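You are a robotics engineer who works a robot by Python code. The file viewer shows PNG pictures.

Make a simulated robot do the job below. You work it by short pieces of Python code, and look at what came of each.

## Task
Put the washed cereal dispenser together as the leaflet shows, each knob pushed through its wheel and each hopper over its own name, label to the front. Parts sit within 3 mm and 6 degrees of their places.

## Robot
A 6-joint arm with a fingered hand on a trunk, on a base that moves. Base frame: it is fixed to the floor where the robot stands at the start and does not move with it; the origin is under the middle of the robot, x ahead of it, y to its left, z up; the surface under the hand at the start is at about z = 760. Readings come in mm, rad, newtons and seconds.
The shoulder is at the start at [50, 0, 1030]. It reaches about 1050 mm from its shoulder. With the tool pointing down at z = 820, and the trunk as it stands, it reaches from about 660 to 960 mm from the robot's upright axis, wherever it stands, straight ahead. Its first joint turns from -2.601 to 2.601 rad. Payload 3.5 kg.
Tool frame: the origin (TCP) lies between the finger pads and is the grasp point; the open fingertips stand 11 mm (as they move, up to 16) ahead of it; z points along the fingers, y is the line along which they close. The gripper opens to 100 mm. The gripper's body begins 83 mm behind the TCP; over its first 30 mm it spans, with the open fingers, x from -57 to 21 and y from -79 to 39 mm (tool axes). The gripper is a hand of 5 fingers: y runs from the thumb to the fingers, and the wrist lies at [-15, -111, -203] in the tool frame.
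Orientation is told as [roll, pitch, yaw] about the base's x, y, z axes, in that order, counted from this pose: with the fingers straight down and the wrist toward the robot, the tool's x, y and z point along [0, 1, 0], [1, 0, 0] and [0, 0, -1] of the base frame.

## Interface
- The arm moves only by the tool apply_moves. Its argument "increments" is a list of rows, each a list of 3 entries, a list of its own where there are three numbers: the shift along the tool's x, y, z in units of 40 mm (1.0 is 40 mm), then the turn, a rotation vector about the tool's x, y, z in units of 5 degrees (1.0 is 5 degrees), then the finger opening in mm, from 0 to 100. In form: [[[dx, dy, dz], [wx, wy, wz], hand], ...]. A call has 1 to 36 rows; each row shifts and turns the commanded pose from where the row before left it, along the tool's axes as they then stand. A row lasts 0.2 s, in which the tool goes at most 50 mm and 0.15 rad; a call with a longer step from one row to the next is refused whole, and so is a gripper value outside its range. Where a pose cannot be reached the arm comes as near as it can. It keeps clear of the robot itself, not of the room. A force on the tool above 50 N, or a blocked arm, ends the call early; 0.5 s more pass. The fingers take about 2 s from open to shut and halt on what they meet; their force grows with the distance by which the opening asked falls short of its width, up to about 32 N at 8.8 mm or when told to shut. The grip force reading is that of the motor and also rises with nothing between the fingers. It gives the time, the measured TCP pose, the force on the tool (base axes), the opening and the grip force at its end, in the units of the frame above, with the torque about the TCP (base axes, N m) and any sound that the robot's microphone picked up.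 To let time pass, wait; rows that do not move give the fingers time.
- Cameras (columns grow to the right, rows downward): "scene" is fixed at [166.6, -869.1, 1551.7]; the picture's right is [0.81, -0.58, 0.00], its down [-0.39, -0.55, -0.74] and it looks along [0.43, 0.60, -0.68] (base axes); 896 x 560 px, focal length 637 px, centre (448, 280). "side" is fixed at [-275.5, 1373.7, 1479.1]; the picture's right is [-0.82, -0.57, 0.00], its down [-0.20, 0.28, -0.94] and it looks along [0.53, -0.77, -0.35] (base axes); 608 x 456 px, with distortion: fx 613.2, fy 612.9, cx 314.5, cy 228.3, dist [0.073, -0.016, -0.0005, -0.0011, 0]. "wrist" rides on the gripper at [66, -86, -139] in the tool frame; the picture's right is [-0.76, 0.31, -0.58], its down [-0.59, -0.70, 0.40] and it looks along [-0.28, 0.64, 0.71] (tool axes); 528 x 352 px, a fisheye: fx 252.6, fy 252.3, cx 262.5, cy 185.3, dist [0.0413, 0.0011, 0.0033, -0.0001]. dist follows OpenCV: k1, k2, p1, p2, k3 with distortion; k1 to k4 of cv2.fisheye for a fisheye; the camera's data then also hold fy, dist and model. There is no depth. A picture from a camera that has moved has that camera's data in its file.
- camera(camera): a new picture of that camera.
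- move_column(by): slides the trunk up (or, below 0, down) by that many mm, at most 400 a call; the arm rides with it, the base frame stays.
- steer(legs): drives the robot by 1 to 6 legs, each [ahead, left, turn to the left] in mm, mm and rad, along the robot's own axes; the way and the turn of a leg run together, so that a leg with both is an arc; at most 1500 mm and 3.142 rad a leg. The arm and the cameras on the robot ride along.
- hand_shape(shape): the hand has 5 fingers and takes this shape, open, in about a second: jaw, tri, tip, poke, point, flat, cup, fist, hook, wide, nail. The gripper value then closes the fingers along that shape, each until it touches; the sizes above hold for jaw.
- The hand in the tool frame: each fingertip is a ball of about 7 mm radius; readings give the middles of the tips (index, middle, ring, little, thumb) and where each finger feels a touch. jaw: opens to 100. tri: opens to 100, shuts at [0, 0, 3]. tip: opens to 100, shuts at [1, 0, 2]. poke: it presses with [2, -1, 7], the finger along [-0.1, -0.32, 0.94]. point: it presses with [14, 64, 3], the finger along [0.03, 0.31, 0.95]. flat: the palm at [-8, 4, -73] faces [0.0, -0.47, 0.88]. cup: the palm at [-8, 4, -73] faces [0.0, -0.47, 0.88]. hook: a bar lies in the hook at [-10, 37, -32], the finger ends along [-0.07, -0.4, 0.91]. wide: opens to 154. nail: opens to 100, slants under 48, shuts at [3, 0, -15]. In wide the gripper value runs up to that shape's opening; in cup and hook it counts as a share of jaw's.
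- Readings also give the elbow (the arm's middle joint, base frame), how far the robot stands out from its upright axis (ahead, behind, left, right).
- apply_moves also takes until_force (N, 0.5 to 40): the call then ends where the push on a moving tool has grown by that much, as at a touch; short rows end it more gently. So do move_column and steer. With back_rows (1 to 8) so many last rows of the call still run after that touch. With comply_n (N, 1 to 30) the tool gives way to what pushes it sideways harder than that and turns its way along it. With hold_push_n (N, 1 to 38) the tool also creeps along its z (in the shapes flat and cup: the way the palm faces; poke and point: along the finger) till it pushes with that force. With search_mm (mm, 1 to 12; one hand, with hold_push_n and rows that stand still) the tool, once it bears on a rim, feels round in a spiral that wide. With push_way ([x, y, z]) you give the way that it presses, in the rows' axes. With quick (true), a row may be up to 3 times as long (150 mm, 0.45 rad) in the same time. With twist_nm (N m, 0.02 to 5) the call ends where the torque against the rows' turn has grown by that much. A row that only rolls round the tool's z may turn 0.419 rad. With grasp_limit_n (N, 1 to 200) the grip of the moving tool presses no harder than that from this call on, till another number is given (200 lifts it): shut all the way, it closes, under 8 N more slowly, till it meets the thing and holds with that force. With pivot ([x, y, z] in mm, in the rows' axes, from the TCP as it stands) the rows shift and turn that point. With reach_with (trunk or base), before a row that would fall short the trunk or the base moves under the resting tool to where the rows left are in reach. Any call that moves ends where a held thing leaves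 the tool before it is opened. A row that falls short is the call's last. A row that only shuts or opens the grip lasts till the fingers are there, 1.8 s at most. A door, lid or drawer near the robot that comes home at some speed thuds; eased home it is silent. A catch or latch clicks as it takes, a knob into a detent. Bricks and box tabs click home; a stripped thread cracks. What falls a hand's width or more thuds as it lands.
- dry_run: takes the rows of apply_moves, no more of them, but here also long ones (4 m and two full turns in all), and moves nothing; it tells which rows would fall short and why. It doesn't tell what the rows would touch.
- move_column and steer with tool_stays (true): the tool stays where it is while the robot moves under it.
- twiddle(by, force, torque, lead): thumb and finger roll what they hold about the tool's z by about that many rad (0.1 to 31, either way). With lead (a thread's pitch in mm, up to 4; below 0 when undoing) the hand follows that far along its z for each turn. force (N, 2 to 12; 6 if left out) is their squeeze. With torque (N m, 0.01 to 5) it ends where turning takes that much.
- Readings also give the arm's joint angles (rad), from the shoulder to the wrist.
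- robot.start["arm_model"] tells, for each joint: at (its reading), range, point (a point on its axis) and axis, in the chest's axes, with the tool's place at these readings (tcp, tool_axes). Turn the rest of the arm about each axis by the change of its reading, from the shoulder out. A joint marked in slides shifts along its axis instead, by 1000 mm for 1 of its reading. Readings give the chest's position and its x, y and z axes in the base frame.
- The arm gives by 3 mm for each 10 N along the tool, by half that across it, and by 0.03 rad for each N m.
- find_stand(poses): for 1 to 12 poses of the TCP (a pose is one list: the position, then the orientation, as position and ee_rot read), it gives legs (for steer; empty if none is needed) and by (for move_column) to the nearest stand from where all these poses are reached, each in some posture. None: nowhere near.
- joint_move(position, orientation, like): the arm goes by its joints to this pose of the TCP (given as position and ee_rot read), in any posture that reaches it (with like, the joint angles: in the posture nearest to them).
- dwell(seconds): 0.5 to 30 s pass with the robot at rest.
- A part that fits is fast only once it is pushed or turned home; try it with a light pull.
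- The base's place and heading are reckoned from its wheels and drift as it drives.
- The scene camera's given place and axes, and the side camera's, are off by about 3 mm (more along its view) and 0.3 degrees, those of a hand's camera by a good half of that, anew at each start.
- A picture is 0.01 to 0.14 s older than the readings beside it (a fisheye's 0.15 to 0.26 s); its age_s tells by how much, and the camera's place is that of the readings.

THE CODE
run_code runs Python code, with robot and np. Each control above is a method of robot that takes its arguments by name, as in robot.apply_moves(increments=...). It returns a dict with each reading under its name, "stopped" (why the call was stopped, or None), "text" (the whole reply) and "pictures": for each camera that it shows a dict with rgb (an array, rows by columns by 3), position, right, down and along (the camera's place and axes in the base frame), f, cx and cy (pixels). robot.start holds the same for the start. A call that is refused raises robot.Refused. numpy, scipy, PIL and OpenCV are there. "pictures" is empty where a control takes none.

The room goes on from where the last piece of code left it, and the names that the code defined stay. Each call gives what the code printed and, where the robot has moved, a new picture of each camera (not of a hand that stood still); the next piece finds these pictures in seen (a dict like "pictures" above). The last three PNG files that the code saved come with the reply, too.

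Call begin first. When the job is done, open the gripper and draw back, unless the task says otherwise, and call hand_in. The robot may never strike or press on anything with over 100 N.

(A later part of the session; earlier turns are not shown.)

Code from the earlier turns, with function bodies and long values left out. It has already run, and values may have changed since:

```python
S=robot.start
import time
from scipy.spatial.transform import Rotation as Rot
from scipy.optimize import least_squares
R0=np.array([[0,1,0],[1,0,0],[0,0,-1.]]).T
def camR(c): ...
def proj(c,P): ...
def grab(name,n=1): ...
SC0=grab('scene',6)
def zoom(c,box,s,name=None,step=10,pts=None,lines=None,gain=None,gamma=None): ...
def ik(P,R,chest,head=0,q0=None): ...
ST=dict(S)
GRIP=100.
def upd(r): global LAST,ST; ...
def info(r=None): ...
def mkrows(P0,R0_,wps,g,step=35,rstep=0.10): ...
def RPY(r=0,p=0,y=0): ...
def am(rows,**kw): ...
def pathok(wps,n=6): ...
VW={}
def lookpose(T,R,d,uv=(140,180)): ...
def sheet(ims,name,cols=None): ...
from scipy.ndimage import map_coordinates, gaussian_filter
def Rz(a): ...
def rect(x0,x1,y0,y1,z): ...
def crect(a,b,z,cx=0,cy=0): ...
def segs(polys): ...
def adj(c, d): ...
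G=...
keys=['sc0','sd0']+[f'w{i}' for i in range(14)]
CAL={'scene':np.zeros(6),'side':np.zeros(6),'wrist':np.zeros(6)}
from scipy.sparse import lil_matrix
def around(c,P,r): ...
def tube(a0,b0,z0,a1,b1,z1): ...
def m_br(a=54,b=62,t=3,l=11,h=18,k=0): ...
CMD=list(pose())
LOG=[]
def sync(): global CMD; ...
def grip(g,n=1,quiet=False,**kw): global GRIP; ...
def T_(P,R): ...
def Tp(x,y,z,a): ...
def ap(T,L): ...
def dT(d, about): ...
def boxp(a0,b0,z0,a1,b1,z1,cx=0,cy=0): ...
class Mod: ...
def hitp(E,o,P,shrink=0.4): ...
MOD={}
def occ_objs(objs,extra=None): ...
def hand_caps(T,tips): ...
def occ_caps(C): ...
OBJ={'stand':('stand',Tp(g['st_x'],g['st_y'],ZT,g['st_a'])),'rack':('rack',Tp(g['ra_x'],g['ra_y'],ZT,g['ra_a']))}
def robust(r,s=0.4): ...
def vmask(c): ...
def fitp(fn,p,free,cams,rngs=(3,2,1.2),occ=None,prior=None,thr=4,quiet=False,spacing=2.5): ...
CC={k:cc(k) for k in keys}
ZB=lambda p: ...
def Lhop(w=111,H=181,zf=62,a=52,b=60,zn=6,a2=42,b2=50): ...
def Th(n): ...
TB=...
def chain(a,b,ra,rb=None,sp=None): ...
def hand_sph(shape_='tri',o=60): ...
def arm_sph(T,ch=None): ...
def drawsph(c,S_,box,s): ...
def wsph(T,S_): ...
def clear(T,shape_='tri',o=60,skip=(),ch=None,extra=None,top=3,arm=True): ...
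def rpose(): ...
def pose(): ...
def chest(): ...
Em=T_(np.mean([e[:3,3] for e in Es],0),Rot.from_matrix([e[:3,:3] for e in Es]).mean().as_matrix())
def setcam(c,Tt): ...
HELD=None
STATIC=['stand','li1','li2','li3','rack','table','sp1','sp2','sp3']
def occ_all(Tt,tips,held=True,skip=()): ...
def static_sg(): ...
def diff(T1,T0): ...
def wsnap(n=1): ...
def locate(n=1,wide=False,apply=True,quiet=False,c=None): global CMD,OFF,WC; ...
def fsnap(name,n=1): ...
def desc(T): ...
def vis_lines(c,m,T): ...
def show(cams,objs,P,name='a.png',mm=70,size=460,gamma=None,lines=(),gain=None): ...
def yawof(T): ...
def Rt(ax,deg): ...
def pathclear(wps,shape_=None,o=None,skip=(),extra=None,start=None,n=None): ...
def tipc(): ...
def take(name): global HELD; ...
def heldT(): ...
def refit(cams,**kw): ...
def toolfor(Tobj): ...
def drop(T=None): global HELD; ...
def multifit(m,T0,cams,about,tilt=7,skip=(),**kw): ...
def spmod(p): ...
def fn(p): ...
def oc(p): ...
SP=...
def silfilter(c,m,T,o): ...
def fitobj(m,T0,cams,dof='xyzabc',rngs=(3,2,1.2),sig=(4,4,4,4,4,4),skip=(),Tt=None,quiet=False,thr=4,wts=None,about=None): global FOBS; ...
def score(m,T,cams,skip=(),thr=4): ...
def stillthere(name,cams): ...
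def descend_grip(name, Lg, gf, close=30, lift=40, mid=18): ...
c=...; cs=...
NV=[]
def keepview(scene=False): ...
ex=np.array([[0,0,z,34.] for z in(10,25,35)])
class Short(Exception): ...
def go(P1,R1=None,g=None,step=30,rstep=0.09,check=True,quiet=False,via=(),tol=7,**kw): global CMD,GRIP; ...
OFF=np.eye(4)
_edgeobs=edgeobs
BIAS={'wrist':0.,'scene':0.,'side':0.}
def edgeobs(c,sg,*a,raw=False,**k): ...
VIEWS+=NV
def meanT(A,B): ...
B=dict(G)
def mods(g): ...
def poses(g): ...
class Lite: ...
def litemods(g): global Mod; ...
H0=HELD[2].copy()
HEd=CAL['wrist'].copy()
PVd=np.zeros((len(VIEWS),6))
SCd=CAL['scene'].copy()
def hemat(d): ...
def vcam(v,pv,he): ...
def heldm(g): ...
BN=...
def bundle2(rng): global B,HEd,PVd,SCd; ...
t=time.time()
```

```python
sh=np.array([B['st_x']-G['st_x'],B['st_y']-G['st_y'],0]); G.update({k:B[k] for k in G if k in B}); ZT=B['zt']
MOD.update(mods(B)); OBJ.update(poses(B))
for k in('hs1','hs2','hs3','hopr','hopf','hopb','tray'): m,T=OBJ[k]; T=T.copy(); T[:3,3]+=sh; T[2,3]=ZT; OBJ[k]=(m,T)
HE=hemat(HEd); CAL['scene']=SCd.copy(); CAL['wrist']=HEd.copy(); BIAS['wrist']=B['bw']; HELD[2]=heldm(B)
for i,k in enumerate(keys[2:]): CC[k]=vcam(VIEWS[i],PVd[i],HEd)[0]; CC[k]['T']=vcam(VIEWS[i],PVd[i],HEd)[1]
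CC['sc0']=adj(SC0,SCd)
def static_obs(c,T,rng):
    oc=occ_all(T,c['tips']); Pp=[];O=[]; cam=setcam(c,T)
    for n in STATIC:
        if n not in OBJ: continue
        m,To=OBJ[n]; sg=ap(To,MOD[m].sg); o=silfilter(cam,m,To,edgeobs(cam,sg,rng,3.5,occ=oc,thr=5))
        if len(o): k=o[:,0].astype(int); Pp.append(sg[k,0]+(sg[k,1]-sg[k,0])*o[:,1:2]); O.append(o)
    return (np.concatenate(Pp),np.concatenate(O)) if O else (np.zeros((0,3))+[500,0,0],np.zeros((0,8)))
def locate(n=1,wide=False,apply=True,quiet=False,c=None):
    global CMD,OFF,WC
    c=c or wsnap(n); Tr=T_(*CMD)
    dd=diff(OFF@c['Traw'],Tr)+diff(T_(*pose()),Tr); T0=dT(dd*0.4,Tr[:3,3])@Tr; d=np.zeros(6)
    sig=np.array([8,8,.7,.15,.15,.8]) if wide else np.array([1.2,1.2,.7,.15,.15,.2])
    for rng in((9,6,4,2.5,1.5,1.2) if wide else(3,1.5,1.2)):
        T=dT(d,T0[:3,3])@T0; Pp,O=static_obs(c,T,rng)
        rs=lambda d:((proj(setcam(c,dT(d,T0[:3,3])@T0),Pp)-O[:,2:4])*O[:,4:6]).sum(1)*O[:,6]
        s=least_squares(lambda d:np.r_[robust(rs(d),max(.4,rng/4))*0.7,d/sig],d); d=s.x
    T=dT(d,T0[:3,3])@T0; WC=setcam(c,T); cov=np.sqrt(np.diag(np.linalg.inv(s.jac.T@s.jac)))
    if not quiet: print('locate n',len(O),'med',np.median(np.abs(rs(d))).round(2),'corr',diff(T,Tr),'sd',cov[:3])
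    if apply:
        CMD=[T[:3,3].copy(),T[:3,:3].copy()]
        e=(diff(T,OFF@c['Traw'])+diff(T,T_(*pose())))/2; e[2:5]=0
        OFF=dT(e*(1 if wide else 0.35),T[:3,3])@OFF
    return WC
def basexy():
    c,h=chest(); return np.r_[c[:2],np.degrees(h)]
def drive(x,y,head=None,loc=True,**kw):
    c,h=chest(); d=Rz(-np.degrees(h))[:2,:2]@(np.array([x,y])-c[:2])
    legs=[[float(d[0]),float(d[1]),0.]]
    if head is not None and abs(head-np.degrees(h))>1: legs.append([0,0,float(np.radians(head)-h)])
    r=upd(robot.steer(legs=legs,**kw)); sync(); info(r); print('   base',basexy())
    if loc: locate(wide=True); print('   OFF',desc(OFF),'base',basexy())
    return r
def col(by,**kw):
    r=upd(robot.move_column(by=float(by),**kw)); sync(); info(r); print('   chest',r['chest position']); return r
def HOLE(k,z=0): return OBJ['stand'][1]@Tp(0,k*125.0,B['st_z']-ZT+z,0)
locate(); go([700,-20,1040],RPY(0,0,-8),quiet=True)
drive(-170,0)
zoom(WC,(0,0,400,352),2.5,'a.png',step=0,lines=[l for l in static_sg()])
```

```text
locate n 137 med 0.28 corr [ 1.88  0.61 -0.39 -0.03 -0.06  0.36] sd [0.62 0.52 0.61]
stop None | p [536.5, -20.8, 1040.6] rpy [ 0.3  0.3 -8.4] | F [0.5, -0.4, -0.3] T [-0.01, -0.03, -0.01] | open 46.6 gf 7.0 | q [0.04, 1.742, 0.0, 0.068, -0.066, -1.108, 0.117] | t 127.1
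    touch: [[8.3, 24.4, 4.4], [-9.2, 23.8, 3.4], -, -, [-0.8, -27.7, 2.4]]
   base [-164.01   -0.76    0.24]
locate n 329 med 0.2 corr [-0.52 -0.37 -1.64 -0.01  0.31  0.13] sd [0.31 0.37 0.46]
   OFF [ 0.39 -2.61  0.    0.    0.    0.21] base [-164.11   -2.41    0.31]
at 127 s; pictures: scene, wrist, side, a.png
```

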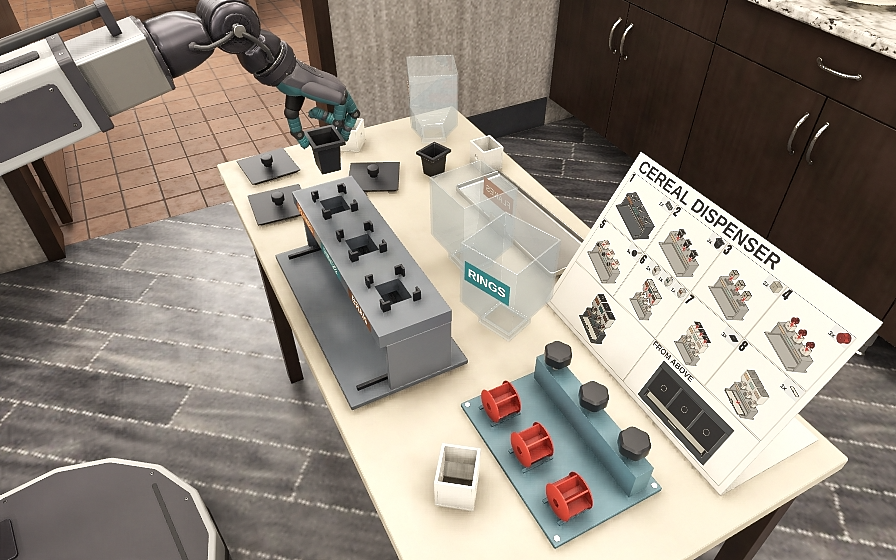

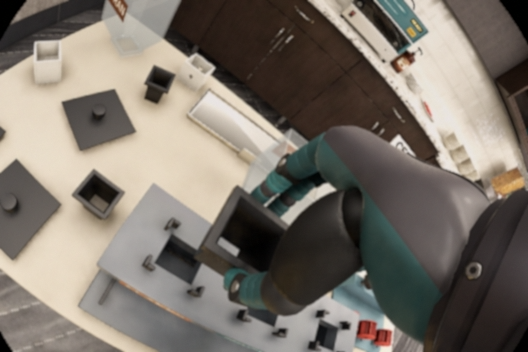

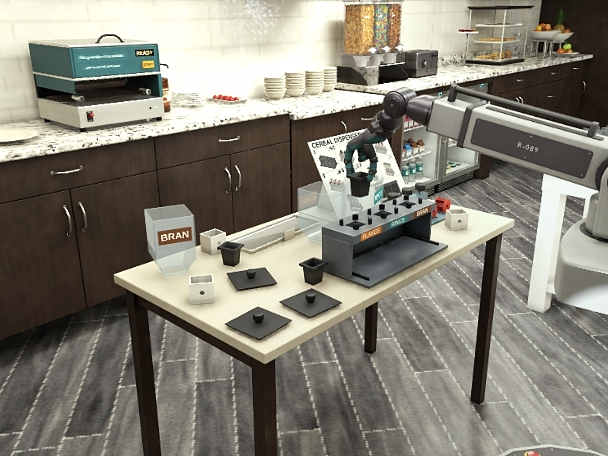

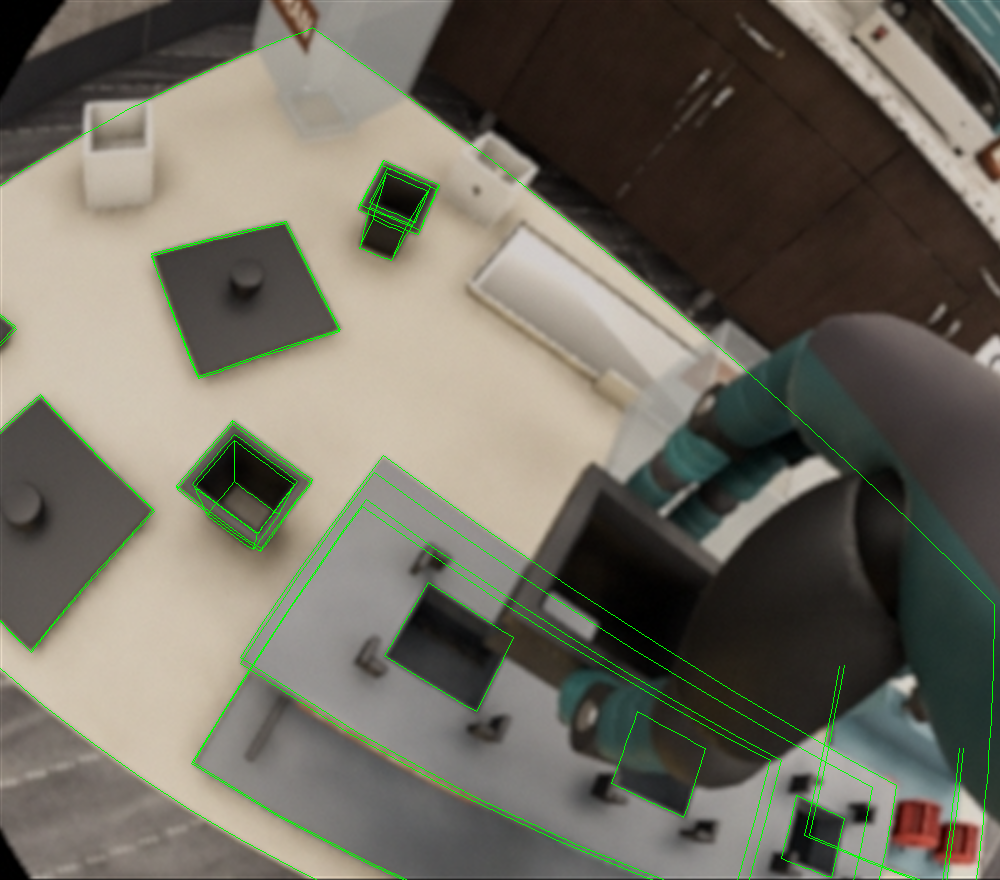

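```python
def look_held(Tgoal,scene=True,quiet=False,**kw):
    global c,cs
    c=locate(quiet=quiet); cs=fsnap('scene') if scene else None
    T=refit([c,cs] if scene else [c],quiet=quiet,**kw); e=np.linalg.inv(Tgoal)@T; print('   held vs goal',desc(e)); return T
def goobj(Tobj,**kw):
    P,R=toolfor(Tobj); return go(P,R,**kw)
def up(T,z): return T_([0,0,z],np.eye(3))@T
Tg=HOLE(1,-52)
goobj(up(Tg,75),step=15,quiet=True); look_held(Tg,sig=(1,1,1,1,1,1))
goobj(up(Tg,34),step=8,until_force=3); T=look_held(Tg,sig=(1,1,1,1,1,1))
show([c,cs],[('spout',T)],ap(T,[0,0,40]),mm=65,gamma=0.7,size=500,lines=m_br(k=1))
```

```text
locate n 327 med 0.21 corr [-2.   -0.49  1.58  0.16 -0.17  0.05] sd [0.24 0.25 0.43]
fit spout d [-0.4  -0.55 -0.3  -0.51 -0.46  0.08] sd [0.19 0.12 0.23 0.25 0.42 0.39] [(65, 0.2), (83, 0.26)]
   held vs goal [-1.7  -1.53 76.27 -0.26 -0.67  0.13]
stop None | p [544.4, -9.0, 938.5] rpy [ 0.2  0.1 -6.4] | F [0.2, 0.6, -0.5] T [-0.01, 0.05, -0.01] | open 46.5 gf 6.9 | q [0.028, 1.553, 0.0, 0.065, -0.065, -0.909, 0.11] | t 130.6
    touch: [[8.4, 24.1, 4.0], [-10.2, 24.0, 4.4], -, -, [0.5, -27.6, 2.7]]
    err [ 3.06  2.08  1.89 -0.19 -0.13  0.15]
locate n 283 med 0.2 corr [ 1.16 -0.63  1.87 -0.03 -0.26  0.09] sd [0.28 0.22 0.48]
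fit spout d [ 0.57  0.2  -0.55 -0.22 -0.63 -0.57] sd [0.21 0.2  0.26 0.5  0.49 0.39] [(48, 0.22), (64, 0.16)]
   held vs goal [ 2.51 -0.28 35.32 -0.13 -0.91 -0.48]
at 131 s; pictures: scene, wrist, side, a.png
```

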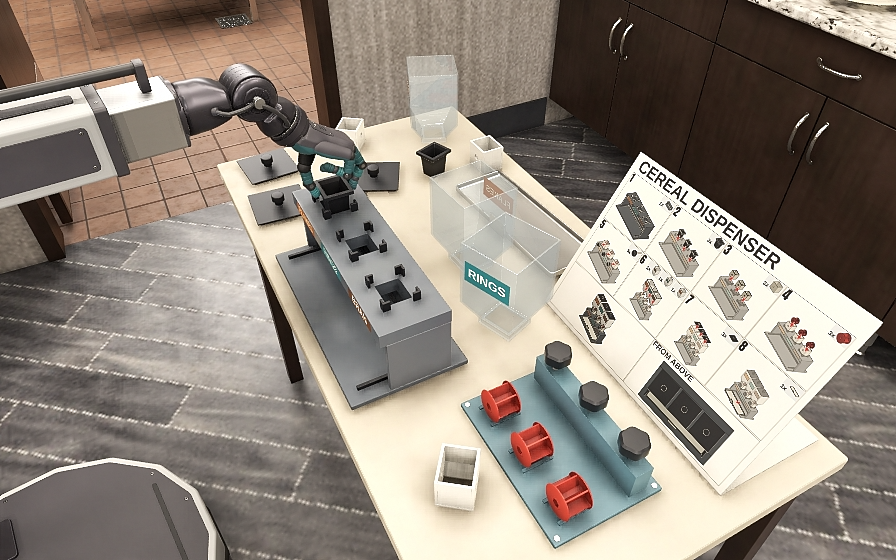

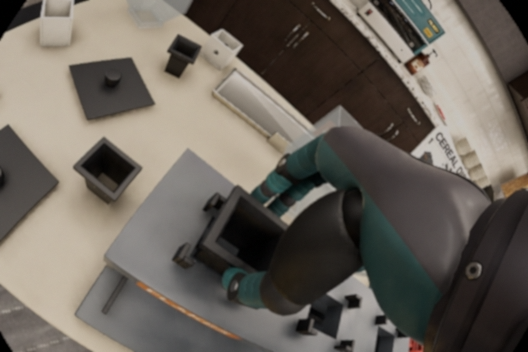

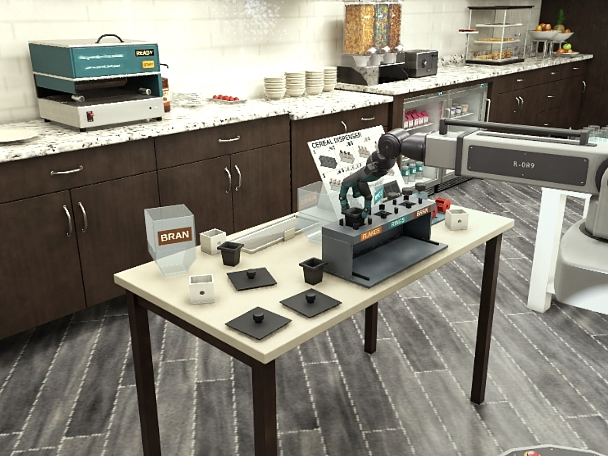

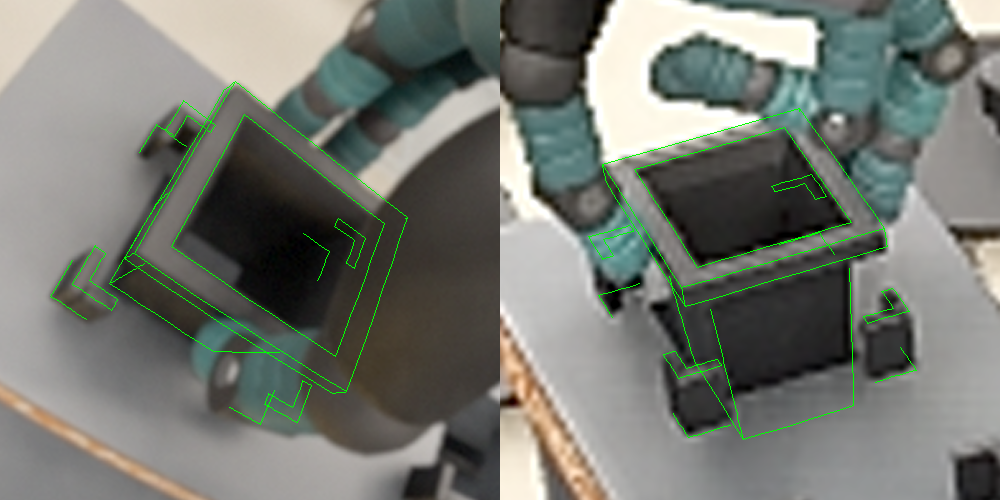

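```python
for i in range(3):
    goobj(up(Tg,25),step=5,until_force=3,quiet=True); T=look_held(Tg,sig=(.5,.5,.5,.5,.5,.5))
    e=desc(np.linalg.inv(Tg)@T); e2=ap(np.linalg.inv(Tg)@T,[0,0,52]); print('flange',e2)
    if np.abs(e2[:2]).max()<0.7: break
```

```text
locate n 269 med 0.19 corr [ 0.06  0.32 -0.76 -0.15  0.19 -0.01] sd [0.27 0.21 0.46]
fit spout d [-0.04  0.08  0.24 -0.01 -0.07 -0.11] sd [0.19 0.17 0.23 0.36 0.37 0.3 ] [(50, 0.13), (58, 0.17)]
   held vs goal [-0.13  0.24 24.49 -0.18  0.09 -0.12]
flange [-0.05  0.4  76.49]
at 132 s; pictures: scene, wrist, side
```

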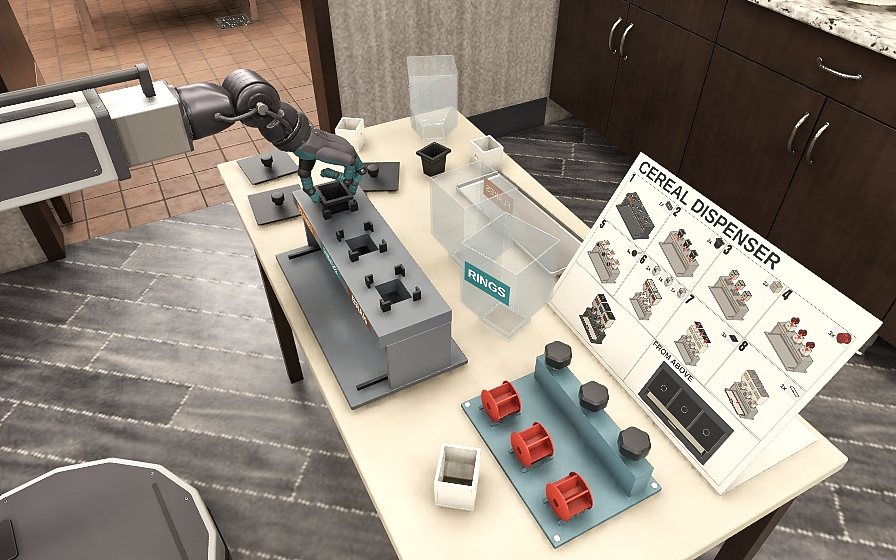

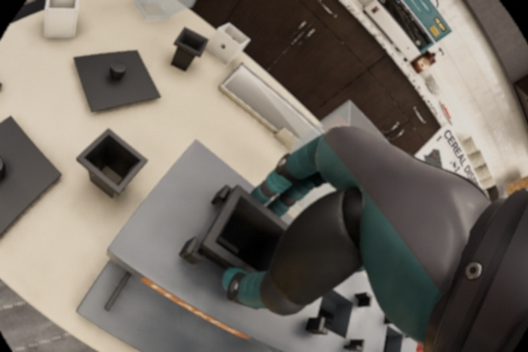

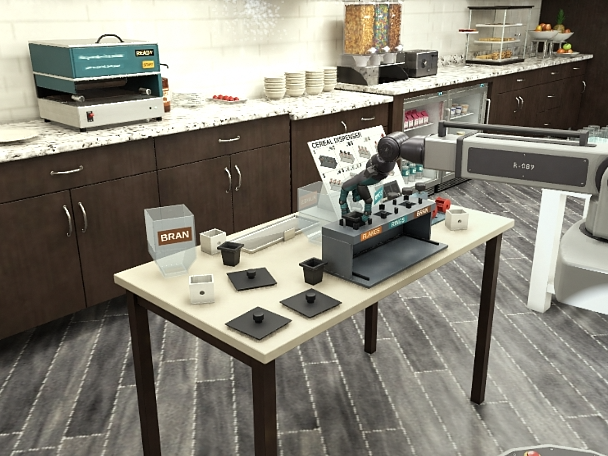

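```python
r=goobj(up(Tg,6),step=2,until_force=3); T=look_held(Tg,sig=(.5,.5,.5,.5,.5,.5))
show([c,cs],[('spout',T)],ap(T,[0,0,40]),mm=65,gamma=0.7,size=450)
```

```text
stop stopped in row 10: the force on the tool changed by as much as was asked; the commanded pose now lies on the row's line, as far along as the tool got | p [541.9, -10.5, 912.1] rpy [ 0.4  1.  -6.1] | F [0.6, -0.1, -0.1] T [0.01, -0.03, -0.02] | open 46.8 gf 6.9 | q [0.031, 1.511, 0.0, 0.066, -0.051, -0.887, 0.098] | t 134.2
    touch: [[7.6, 24.1, 3.6], [-9.1, 24.0, 3.4], -, -, [-0.6, -27.9, 2.5]]
    err [ 0.15  0.43  3.2  -0.1   0.05 -0.21]
locate n 263 med 0.19 corr [-1.25 -0.22 -0.52 -0.    0.14 -0.  ] sd [0.28 0.2  0.46]
fit spout d [0.   0.12 0.4  0.01 0.02 0.3 ] sd [0.2  0.18 0.25 0.39 0.4  0.37] [(42, 0.14), (46, 0.18)]
   held vs goal [-1.32  0.06  9.08 -0.12  0.2   0.09]
at 134 s; pictures: scene, wrist, side, a.png
```

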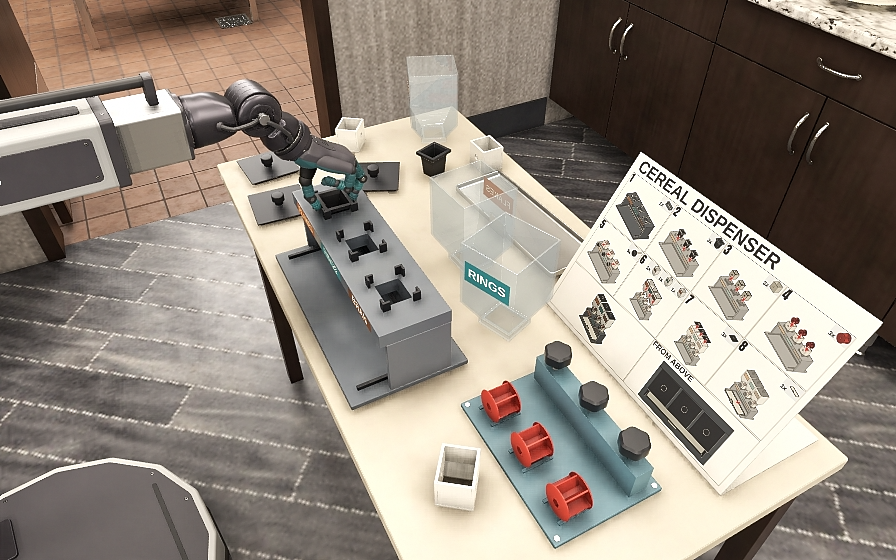

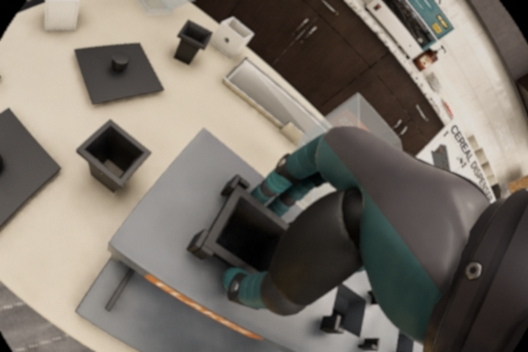

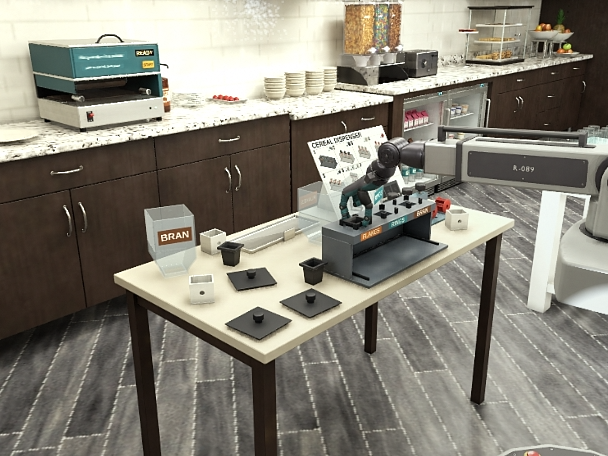

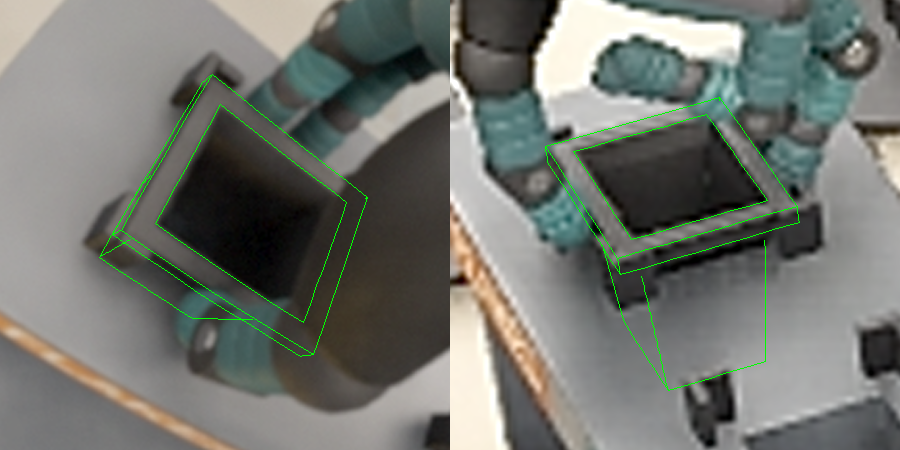

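```python
go(CMD[0]+[0.6,0,1],quiet=True); grip(68,n=2); drop(Tg)
go(CMD[0]+[0,0,70],step=12,quiet=True); c=locate(); cs=fsnap('scene')
MOD['spin']=Mod([crect(52.1,60.2,57.5),crect(39.5,47.5,57.5)],[boxp(52,60,57.5,52,60,52)])
T=fitobj('spin',Tg,[c,cs],'xyzabc',rngs=(2,1.5,1.2),skip=['sp1']); print(desc(np.linalg.inv(Tg)@T),ap(np.linalg.inv(Tg)@T,[0,0,57.5]))
show([c,cs],[('spin',T)],ap(T,[0,0,55]),mm=60,gamma=0.7,size=450)
```

```text
stop None | p [540.8, -11.3, 913.5] rpy [ 0.4  1.1 -6.1] | F [0.8, 0.1, 1.4] T [0.01, 0.01, 0.02] | open 68.8 gf 0.0 | q [0.031, 1.513, 0.0, 0.068, -0.051, -0.89, 0.099] | t 136.5
   tips [[9.0, 40.7, 3.6], [-8.8, 41.3, 3.9], [-24.4, -17.4, -41.5], [-32.7, -16.1, -49.3], [-0.7, -41.7, 2.9]]
locate n 279 med 0.22 corr [ 0.    0.73 -2.47 -0.11  0.34 -0.13] sd [0.36 0.3  0.58]
fit spin d [-0.09 -1.45  2.13 -4.02 -1.32 -1.21] sd [0.19 0.17 0.32 0.64 0.9  0.61] [(72, 0.21), (53, 0.23)]
[ 1.94 -5.28  2.29 -3.78 -1.9  -1.14] [ 0.11 -1.45 59.63]
at 138 s; pictures: scene, wrist, side, a.png
```

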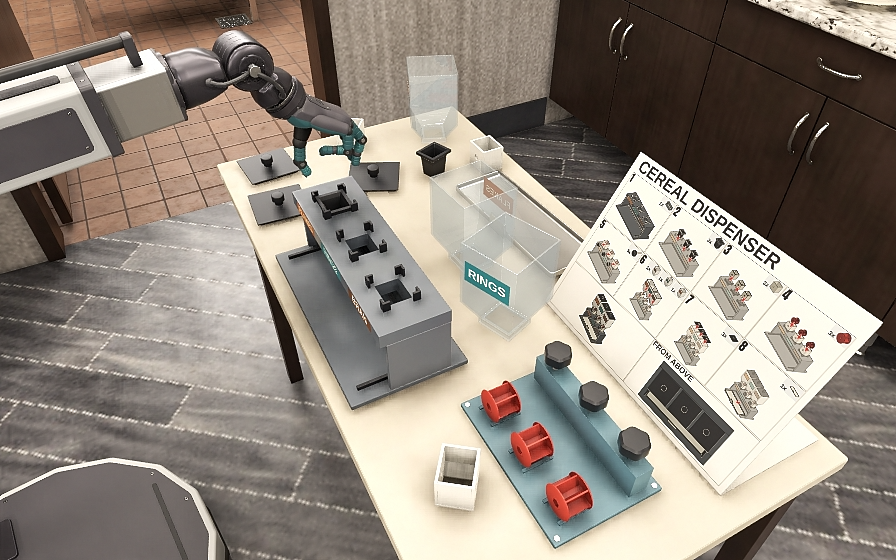

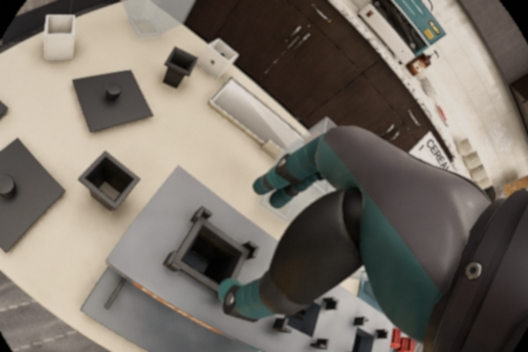

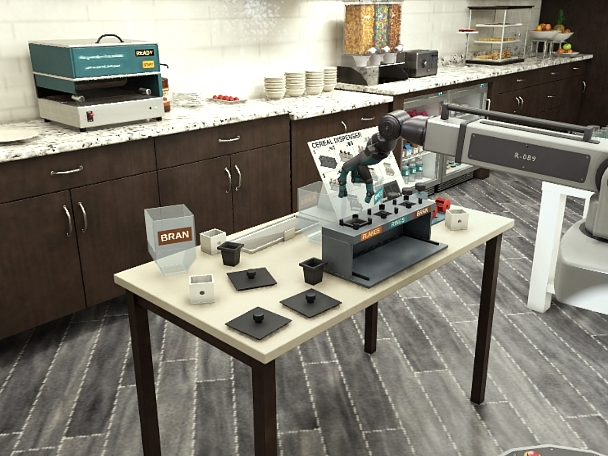

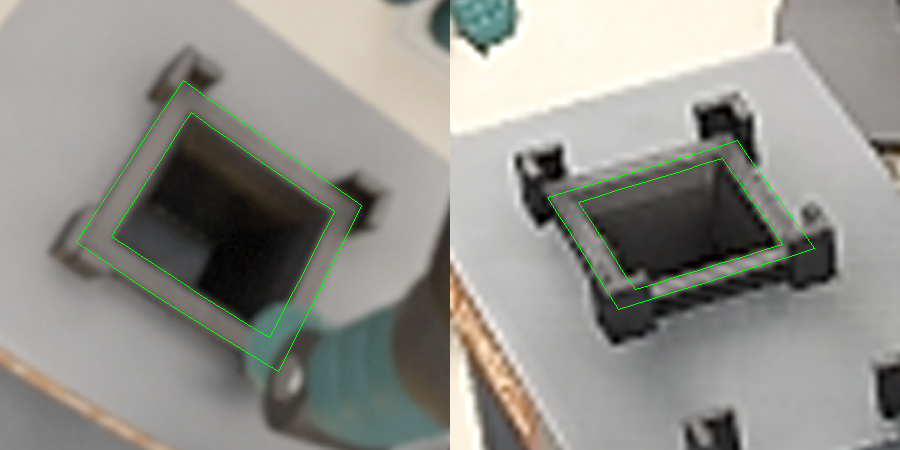

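```python
cs=fsnap('scene',3); sd=fsnap('side',3); Pq=ap(Tg,[0,0,55])
R=RPY(0,-25,-8); P=lookpose(Pq,R,200,uv=(150,200)); print(P,pathclear([(P,R)]),ik(P,R,*chest()))
show([cs,sd],[],Pq,'a.png',mm=55,gamma=0.55,size=600)
```

```text
[514.96 -82.54 945.25] (16.1, 'stand', [0, -42, 3], array([515., -83., 945.])) (array([ 0.16,  1.42,  0.  , -0.03,  0.05, -0.34, -0.05]), False)
at 138 s; pictures: a.png
```

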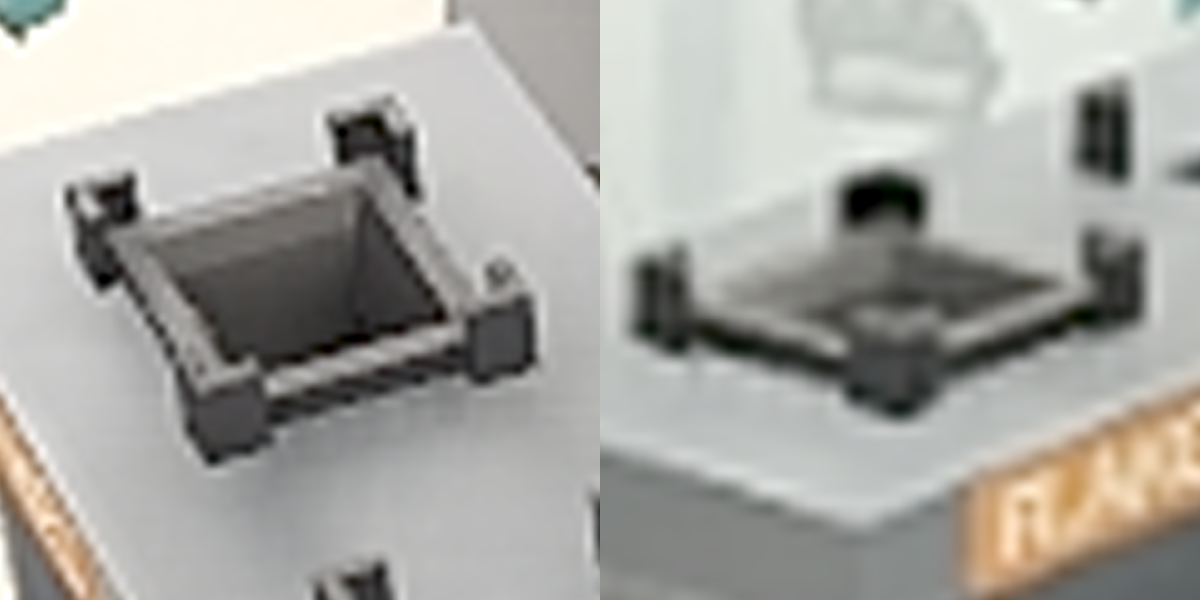

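```python
MOD['spin']=Mod(tube(52,60,6,52,60,0)+[crect(39.5,47.5,6)],[boxp(52,60,6,52,60,0)]); MOD['spin'].keep=np.arange(16)>=12
T0=HOLE(1); T=fitobj('spin',T0,[c,cs],'xyzabc',rngs=(2,1.5,1.2),skip=['sp1']); print(desc(np.linalg.inv(T0)@T))
show([c,cs,sd],[('spin',T0)],Pq,'a.png',mm=55,gamma=0.55,size=500)
```

```text
fit spin d [-0.86 -0.86  3.22 -0.94 -2.4  -0.23] sd [0.18 0.17 0.28 0.6  0.96 0.58] [(75, 0.35), (65, 0.19)]
[-0.57 -1.01  3.23 -0.59 -2.51 -0.22]
at 138 s; pictures: a.png
```

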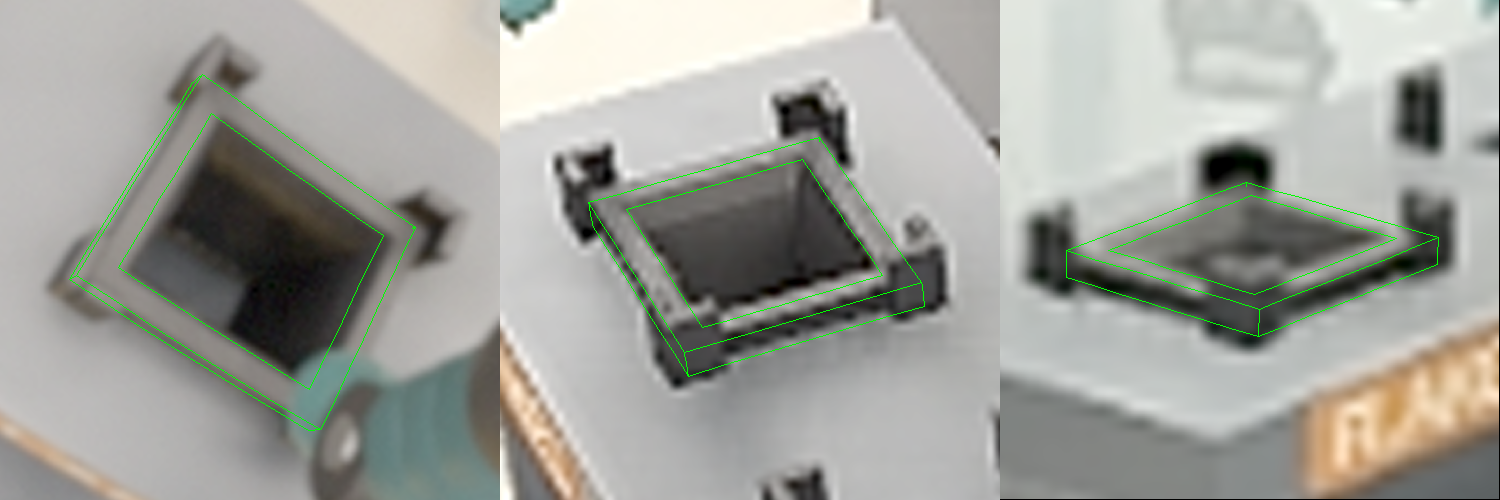

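```python
def probe(P,R,depth,f=3,step=1.5,name=''):
    go(P,R,step=8,quiet=True); locate(quiet=True); go(P,R,quiet=True)
    r=go(P-[0,0,depth],R,step=step,until_force=f,quiet=True); zr=ST['position'][2]; locate(quiet=True); print(name,'z read',zr,'z cam',CMD[0][2].round(1))
R=RPY(0,0,-8); grip(31,quiet=True); print(ST['fingertips'])
probe(ap(HOLE(1),[0.8,0,26]),R,14,name='flange')
r=am([[[0,0,0],[0,0,0],31.]]*8,hold_push_n=6); sync(); info(r); locate()
go(CMD[0]+[0,0,30],step=10,quiet=True)
probe(ap(HOLE(1),[0.8,-62,40]),R,35,name='stand top')
r=am([[[0,0,0],[0,0,0],31.]]*8,hold_push_n=6); sync(); info(r); locate()
go(CMD[0]+[0,0,80],step=12,quiet=True); c=locate(); cs=fsnap('scene',2)
T=fitobj('spin',T0,[c,cs],'xyzabc',rngs=(2,1.5,1.2),skip=['sp1']); print(desc(np.linalg.inv(T0)@T))
```

```text
[[8.9, 21.3, 4.0], [-8.7, 23.2, 4.0], [-24.2, -17.6, -39.6], [-32.9, -15.6, -48.0], [0.1, -23.8, 2.4]]
stop stopped in row 7: the force on the tool changed by as much as was asked; the commanded pose now lies on the row's line, as far along as the tool got | p [542.0, -12.2, 920.1] rpy [-0.1 -0.5 -8.1] | F [0.2, -0.7, -0.8] T [0.01, -0.01, 0.02] | open 31.7 gf 0.0 | q [0.024, 1.52, 0.0, 0.063, -0.094, -0.873, 0.157] | t 144.1
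    err [ 0.58  0.09  6.73 -0.13 -0.5   0.23]
flange z read 920.1 z cam 919.6
stop None | p [541.1, -12.6, 921.2] rpy [ 0.1 -0.1 -8.5] | F [0.5, 0.7, 5.8] T [0.02, 0.14, -0.03] | open 30.5 gf 0.1 | q [0.024, 1.52, 0.0, 0.065, -0.096, -0.881, 0.164] | t 146.0
    touch: [-, -, -, -, [4.6, -24.9, 11.8]]
locate n 266 med 0.2 corr [ 0.75  0.22 -1.67  0.11  0.17 -0.05] sd [0.28 0.22 0.47]
stop stopped in row 22: the force on the tool changed by as much as was asked; the commanded pose now lies on the row's line, as far along as the tool got | p [533.1, -76.9, 913.8] rpy [-0.5  0.  -8.1] | F [0.9, -0.6, -0.3] T [0.01, 0.0, -0.02] | open 31.7 gf 0.1 | q [0.143, 1.506, 0.0, 0.059, -0.005, -0.86, -0.002] | t 154.4
    err [ 1.07 -2.12  7.43 -0.45  0.06  0.11]
stand top z read 913.8 z cam 911.9
stop None | p [532.7, -77.0, 913.7] rpy [-0.5  0.1 -8. ] | F [-0.3, -0.6, 7.4] T [0.04, 0.14, 0.01] | open 30.9 gf 0.1 | q [0.143, 1.506, 0.0, 0.061, -0.003, -0.862, -0.003] | t 156.2
    touch: [-, -, -, -, [4.3, -25.2, 11.6]]
locate n 206 med 0.24 corr [-0.91 -0.74 -1.66 -0.01  0.09  0.03] sd [0.31 0.32 0.47]
locate n 241 med 0.21 corr [-0.46 -0.51 -3.75  0.02 -0.04 -0.08] sd [0.31 0.39 0.57]
fit spin d [-1.22 -0.46  3.22 -0.08 -1.99 -0.19] sd [0.17 0.15 0.33 0.71 0.83 0.48] [(88, 0.27), (62, 0.17)]
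[-1.02 -0.61  3.22  0.2  -1.98 -0.19]
at 158 s; pictures: scene, wrist, side
```

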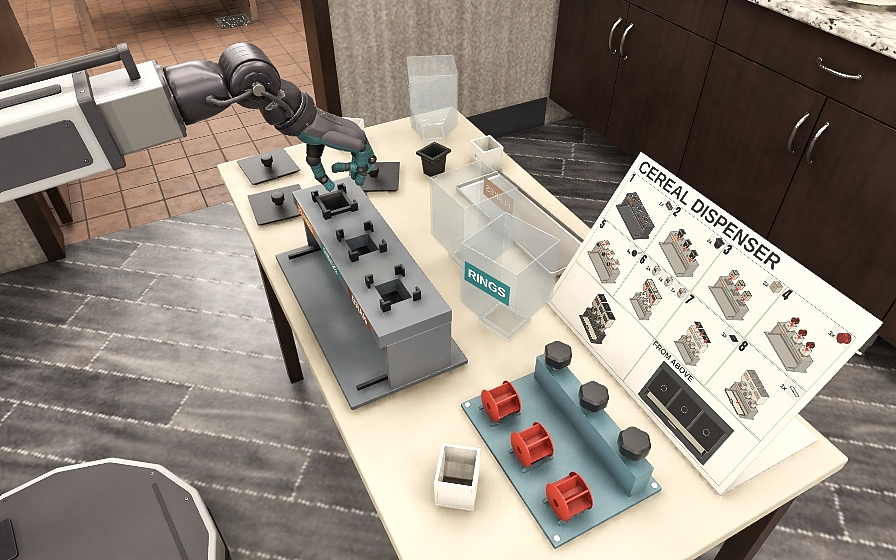

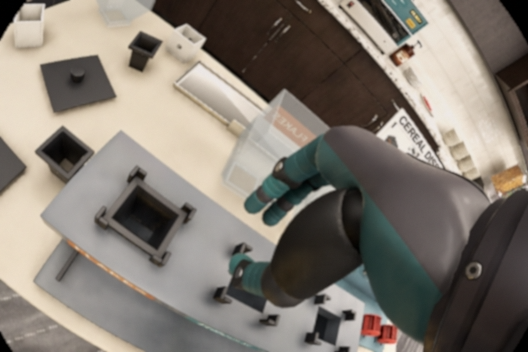

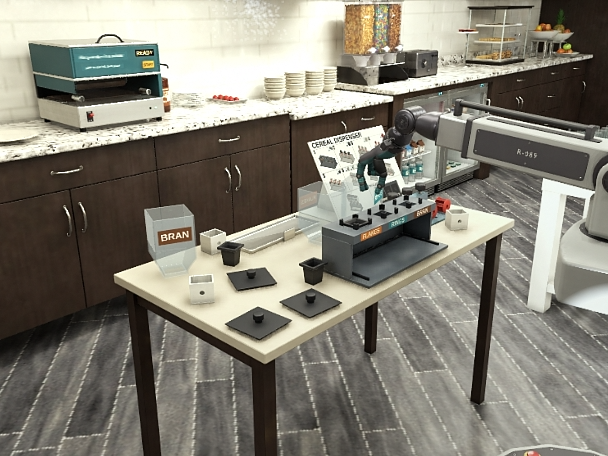

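```python
SP.update(t=8,H=58,a1=37.3,ai=40); m=spmod(SP); m.keep=np.arange(len(m.sg))>=len(m.sg)-4; MOD['spout8']=m
ims=[]
for cc_,n,T_i in[(CC['sc0'],'sp1',Tp(701.3,0.7,ZT,28.4)),(CC['sc0'],'sp2',OBJ['sp2'][1]),(vcam(NV[0],PVd[14],HEd)[0],'sp2',OBJ['sp2'][1])]:
    r=int(48*cc_['f']/np.linalg.norm(T_i[:3,3]-cc_['position'])); bx=around(cc_,ap(T_i,[0,0,35]),r)
    ims+=[zoom(cc_,bx,240/r,step=0,gamma=.5),zoom(cc_,bx,240/r,step=0,gamma=.5,lines=vis_lines(cc_,'spout8',T_i))]
sheet(ims[0::2]+ims[1::2],'a.png',3)
```

```text
at 158 s; pictures: a.png
```

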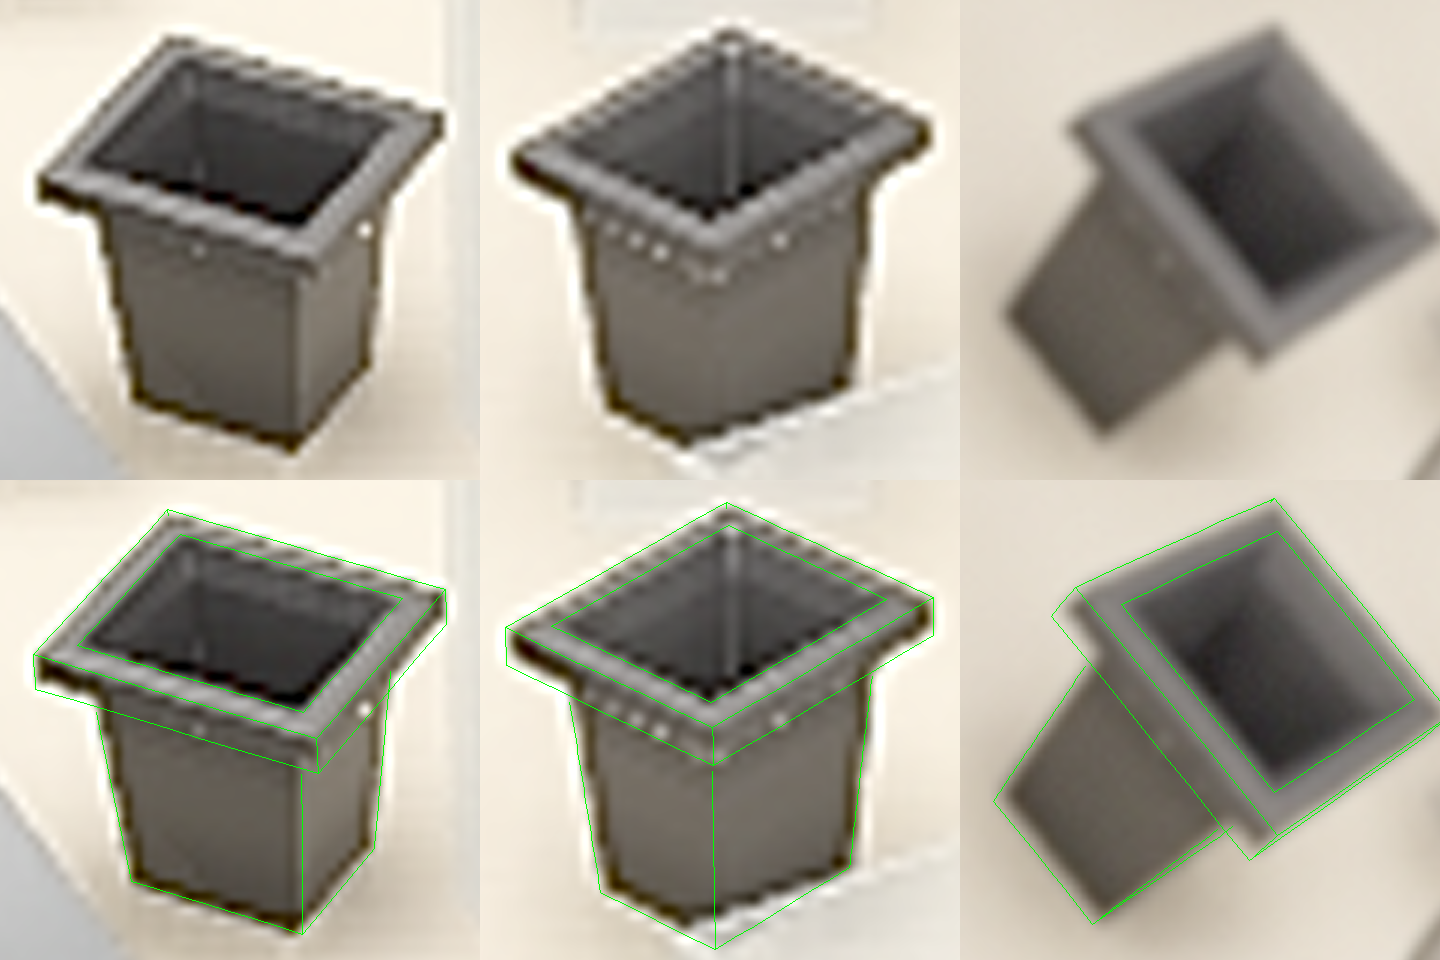

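```python
SP.update(t=6,H=57.5); m=spmod(SP); m.keep=np.arange(len(m.sg))>=len(m.sg)-4; MOD['spout']=m
OBJ['sp1']=('spin',HOLE(1,1))
def hover(name,Lg,o,hz=45,high=None,rngs=(3,2,1.2)):
    global c,cs
    m,T=OBJ[name]; Tg=T@Lg; Pg,R=Tg[:3,3],Tg[:3,:3]
    wps=([(np.r_[Pg[:2],high],R)] if high else [])+[(Pg+[0,0,hz],R)]
    w=pathclear(wps,o=o,skip=[name]); print('hover clear',w)
    if w[0]<6: raise Short('clearance')
    if high: go(wps[0][0],R,g=o,quiet=True); locate(quiet=True)
    go(Pg+[0,0,hz],R,g=o,step=18,quiet=True); c=locate(); cs=fsnap('scene')
    T2=fitobj(m,T,[c,cs],'xyc',skip=[name],rngs=rngs); OBJ[name]=(m,T2); print(name,desc(T2),score(m,T2,None))
Lg=T_([2,1,57.5],RPY()@Rt('y',-4))
hover('sp3',Lg,72,high=992)
ok=descend_grip('sp3',Lg,7,lift=30)
```

```text
hover clear (18.0, 'stand', [-41, 22, -49], array([594., 117., 863.]))
locate n 257 med 0.28 corr [ 3.52  1.16  1.47  0.05 -0.48  0.28] sd [0.22 0.25 0.43]
fit spout d [-0.2   0.06  0.    0.    0.    0.12] sd [0.12 0.13 0.4 ] [(112, 0.3), (0, 0)]
sp3 [591.66 116.69 760.32   0.     0.    -6.75] [84.13847612201249, 0.0]
clear (14.0, 'stand', [-40, 22, -90], array([594., 117., 818.]))
locate n 252 med 0.19 corr [-0.4   0.87 -2.99  0.05 -0.07 -0.31] sd [0.21 0.2  0.34]
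fit spout d [-0.09 -0.09  0.    0.    0.   -0.04] sd [0.12 0.12 0.37] [(109, 0.23), (0, 0)]
score 82.09281501999835
stop None | p [595.7, 116.9, 817.4] rpy [-4.  -0.1 -7.1] | F [0.2, 0.4, 0.0] T [-0.03, -0.01, 0.01] | open 72.2 gf 0.1 | q [-0.209, 1.363, 0.0, 0.145, -0.36, -0.791, 0.492] | t 164.4
    err [ 0.52 -1.13 -0.42  0.04 -0.06 -0.23]
locate n 241 med 0.2 corr [-0.23 -0.72  0.    0.08 -0.12 -0.18] sd [0.22 0.18 0.36]
stop None | p [595.6, 116.9, 817.7] rpy [-4.  -0.1 -7.1] | F [0.7, -0.9, 0.7] T [-0.04, 0.0, -0.01] | open 45.5 gf 7.0 | q [-0.209, 1.363, 0.0, 0.145, -0.36, -0.791, 0.492] | t 166.1
    touch: [[9.4, 24.0, 4.3], [-9.1, 23.0, 4.4], -, -, [0.6, -28.8, 2.6]]
   tips [[8.6, 28.0, 4.2], [-9.4, 28.0, 4.5], [-22.8, -18.8, -49.5], [-30.9, -18.2, -57.8], [1.7, -33.5, 3.0]]
stop None | p [594.3, 117.2, 849.5] rpy [-4.2  0.6 -7.1] | F [-0.4, -0.5, 0.2] T [0.04, 0.02, -0.02] | open 44.8 gf 6.9 | q [-0.211, 1.414, 0.0, 0.141, -0.342, -0.85, 0.464] | t 167.8
    touch: [[9.1, 23.1, 3.8], [-8.8, 23.0, 4.3], -, -, [-0.4, -28.5, 2.9]]
    err [-0.89  0.31  1.68 -0.25  0.72 -0.04]
at 168 s; pictures: scene, wrist, side
```

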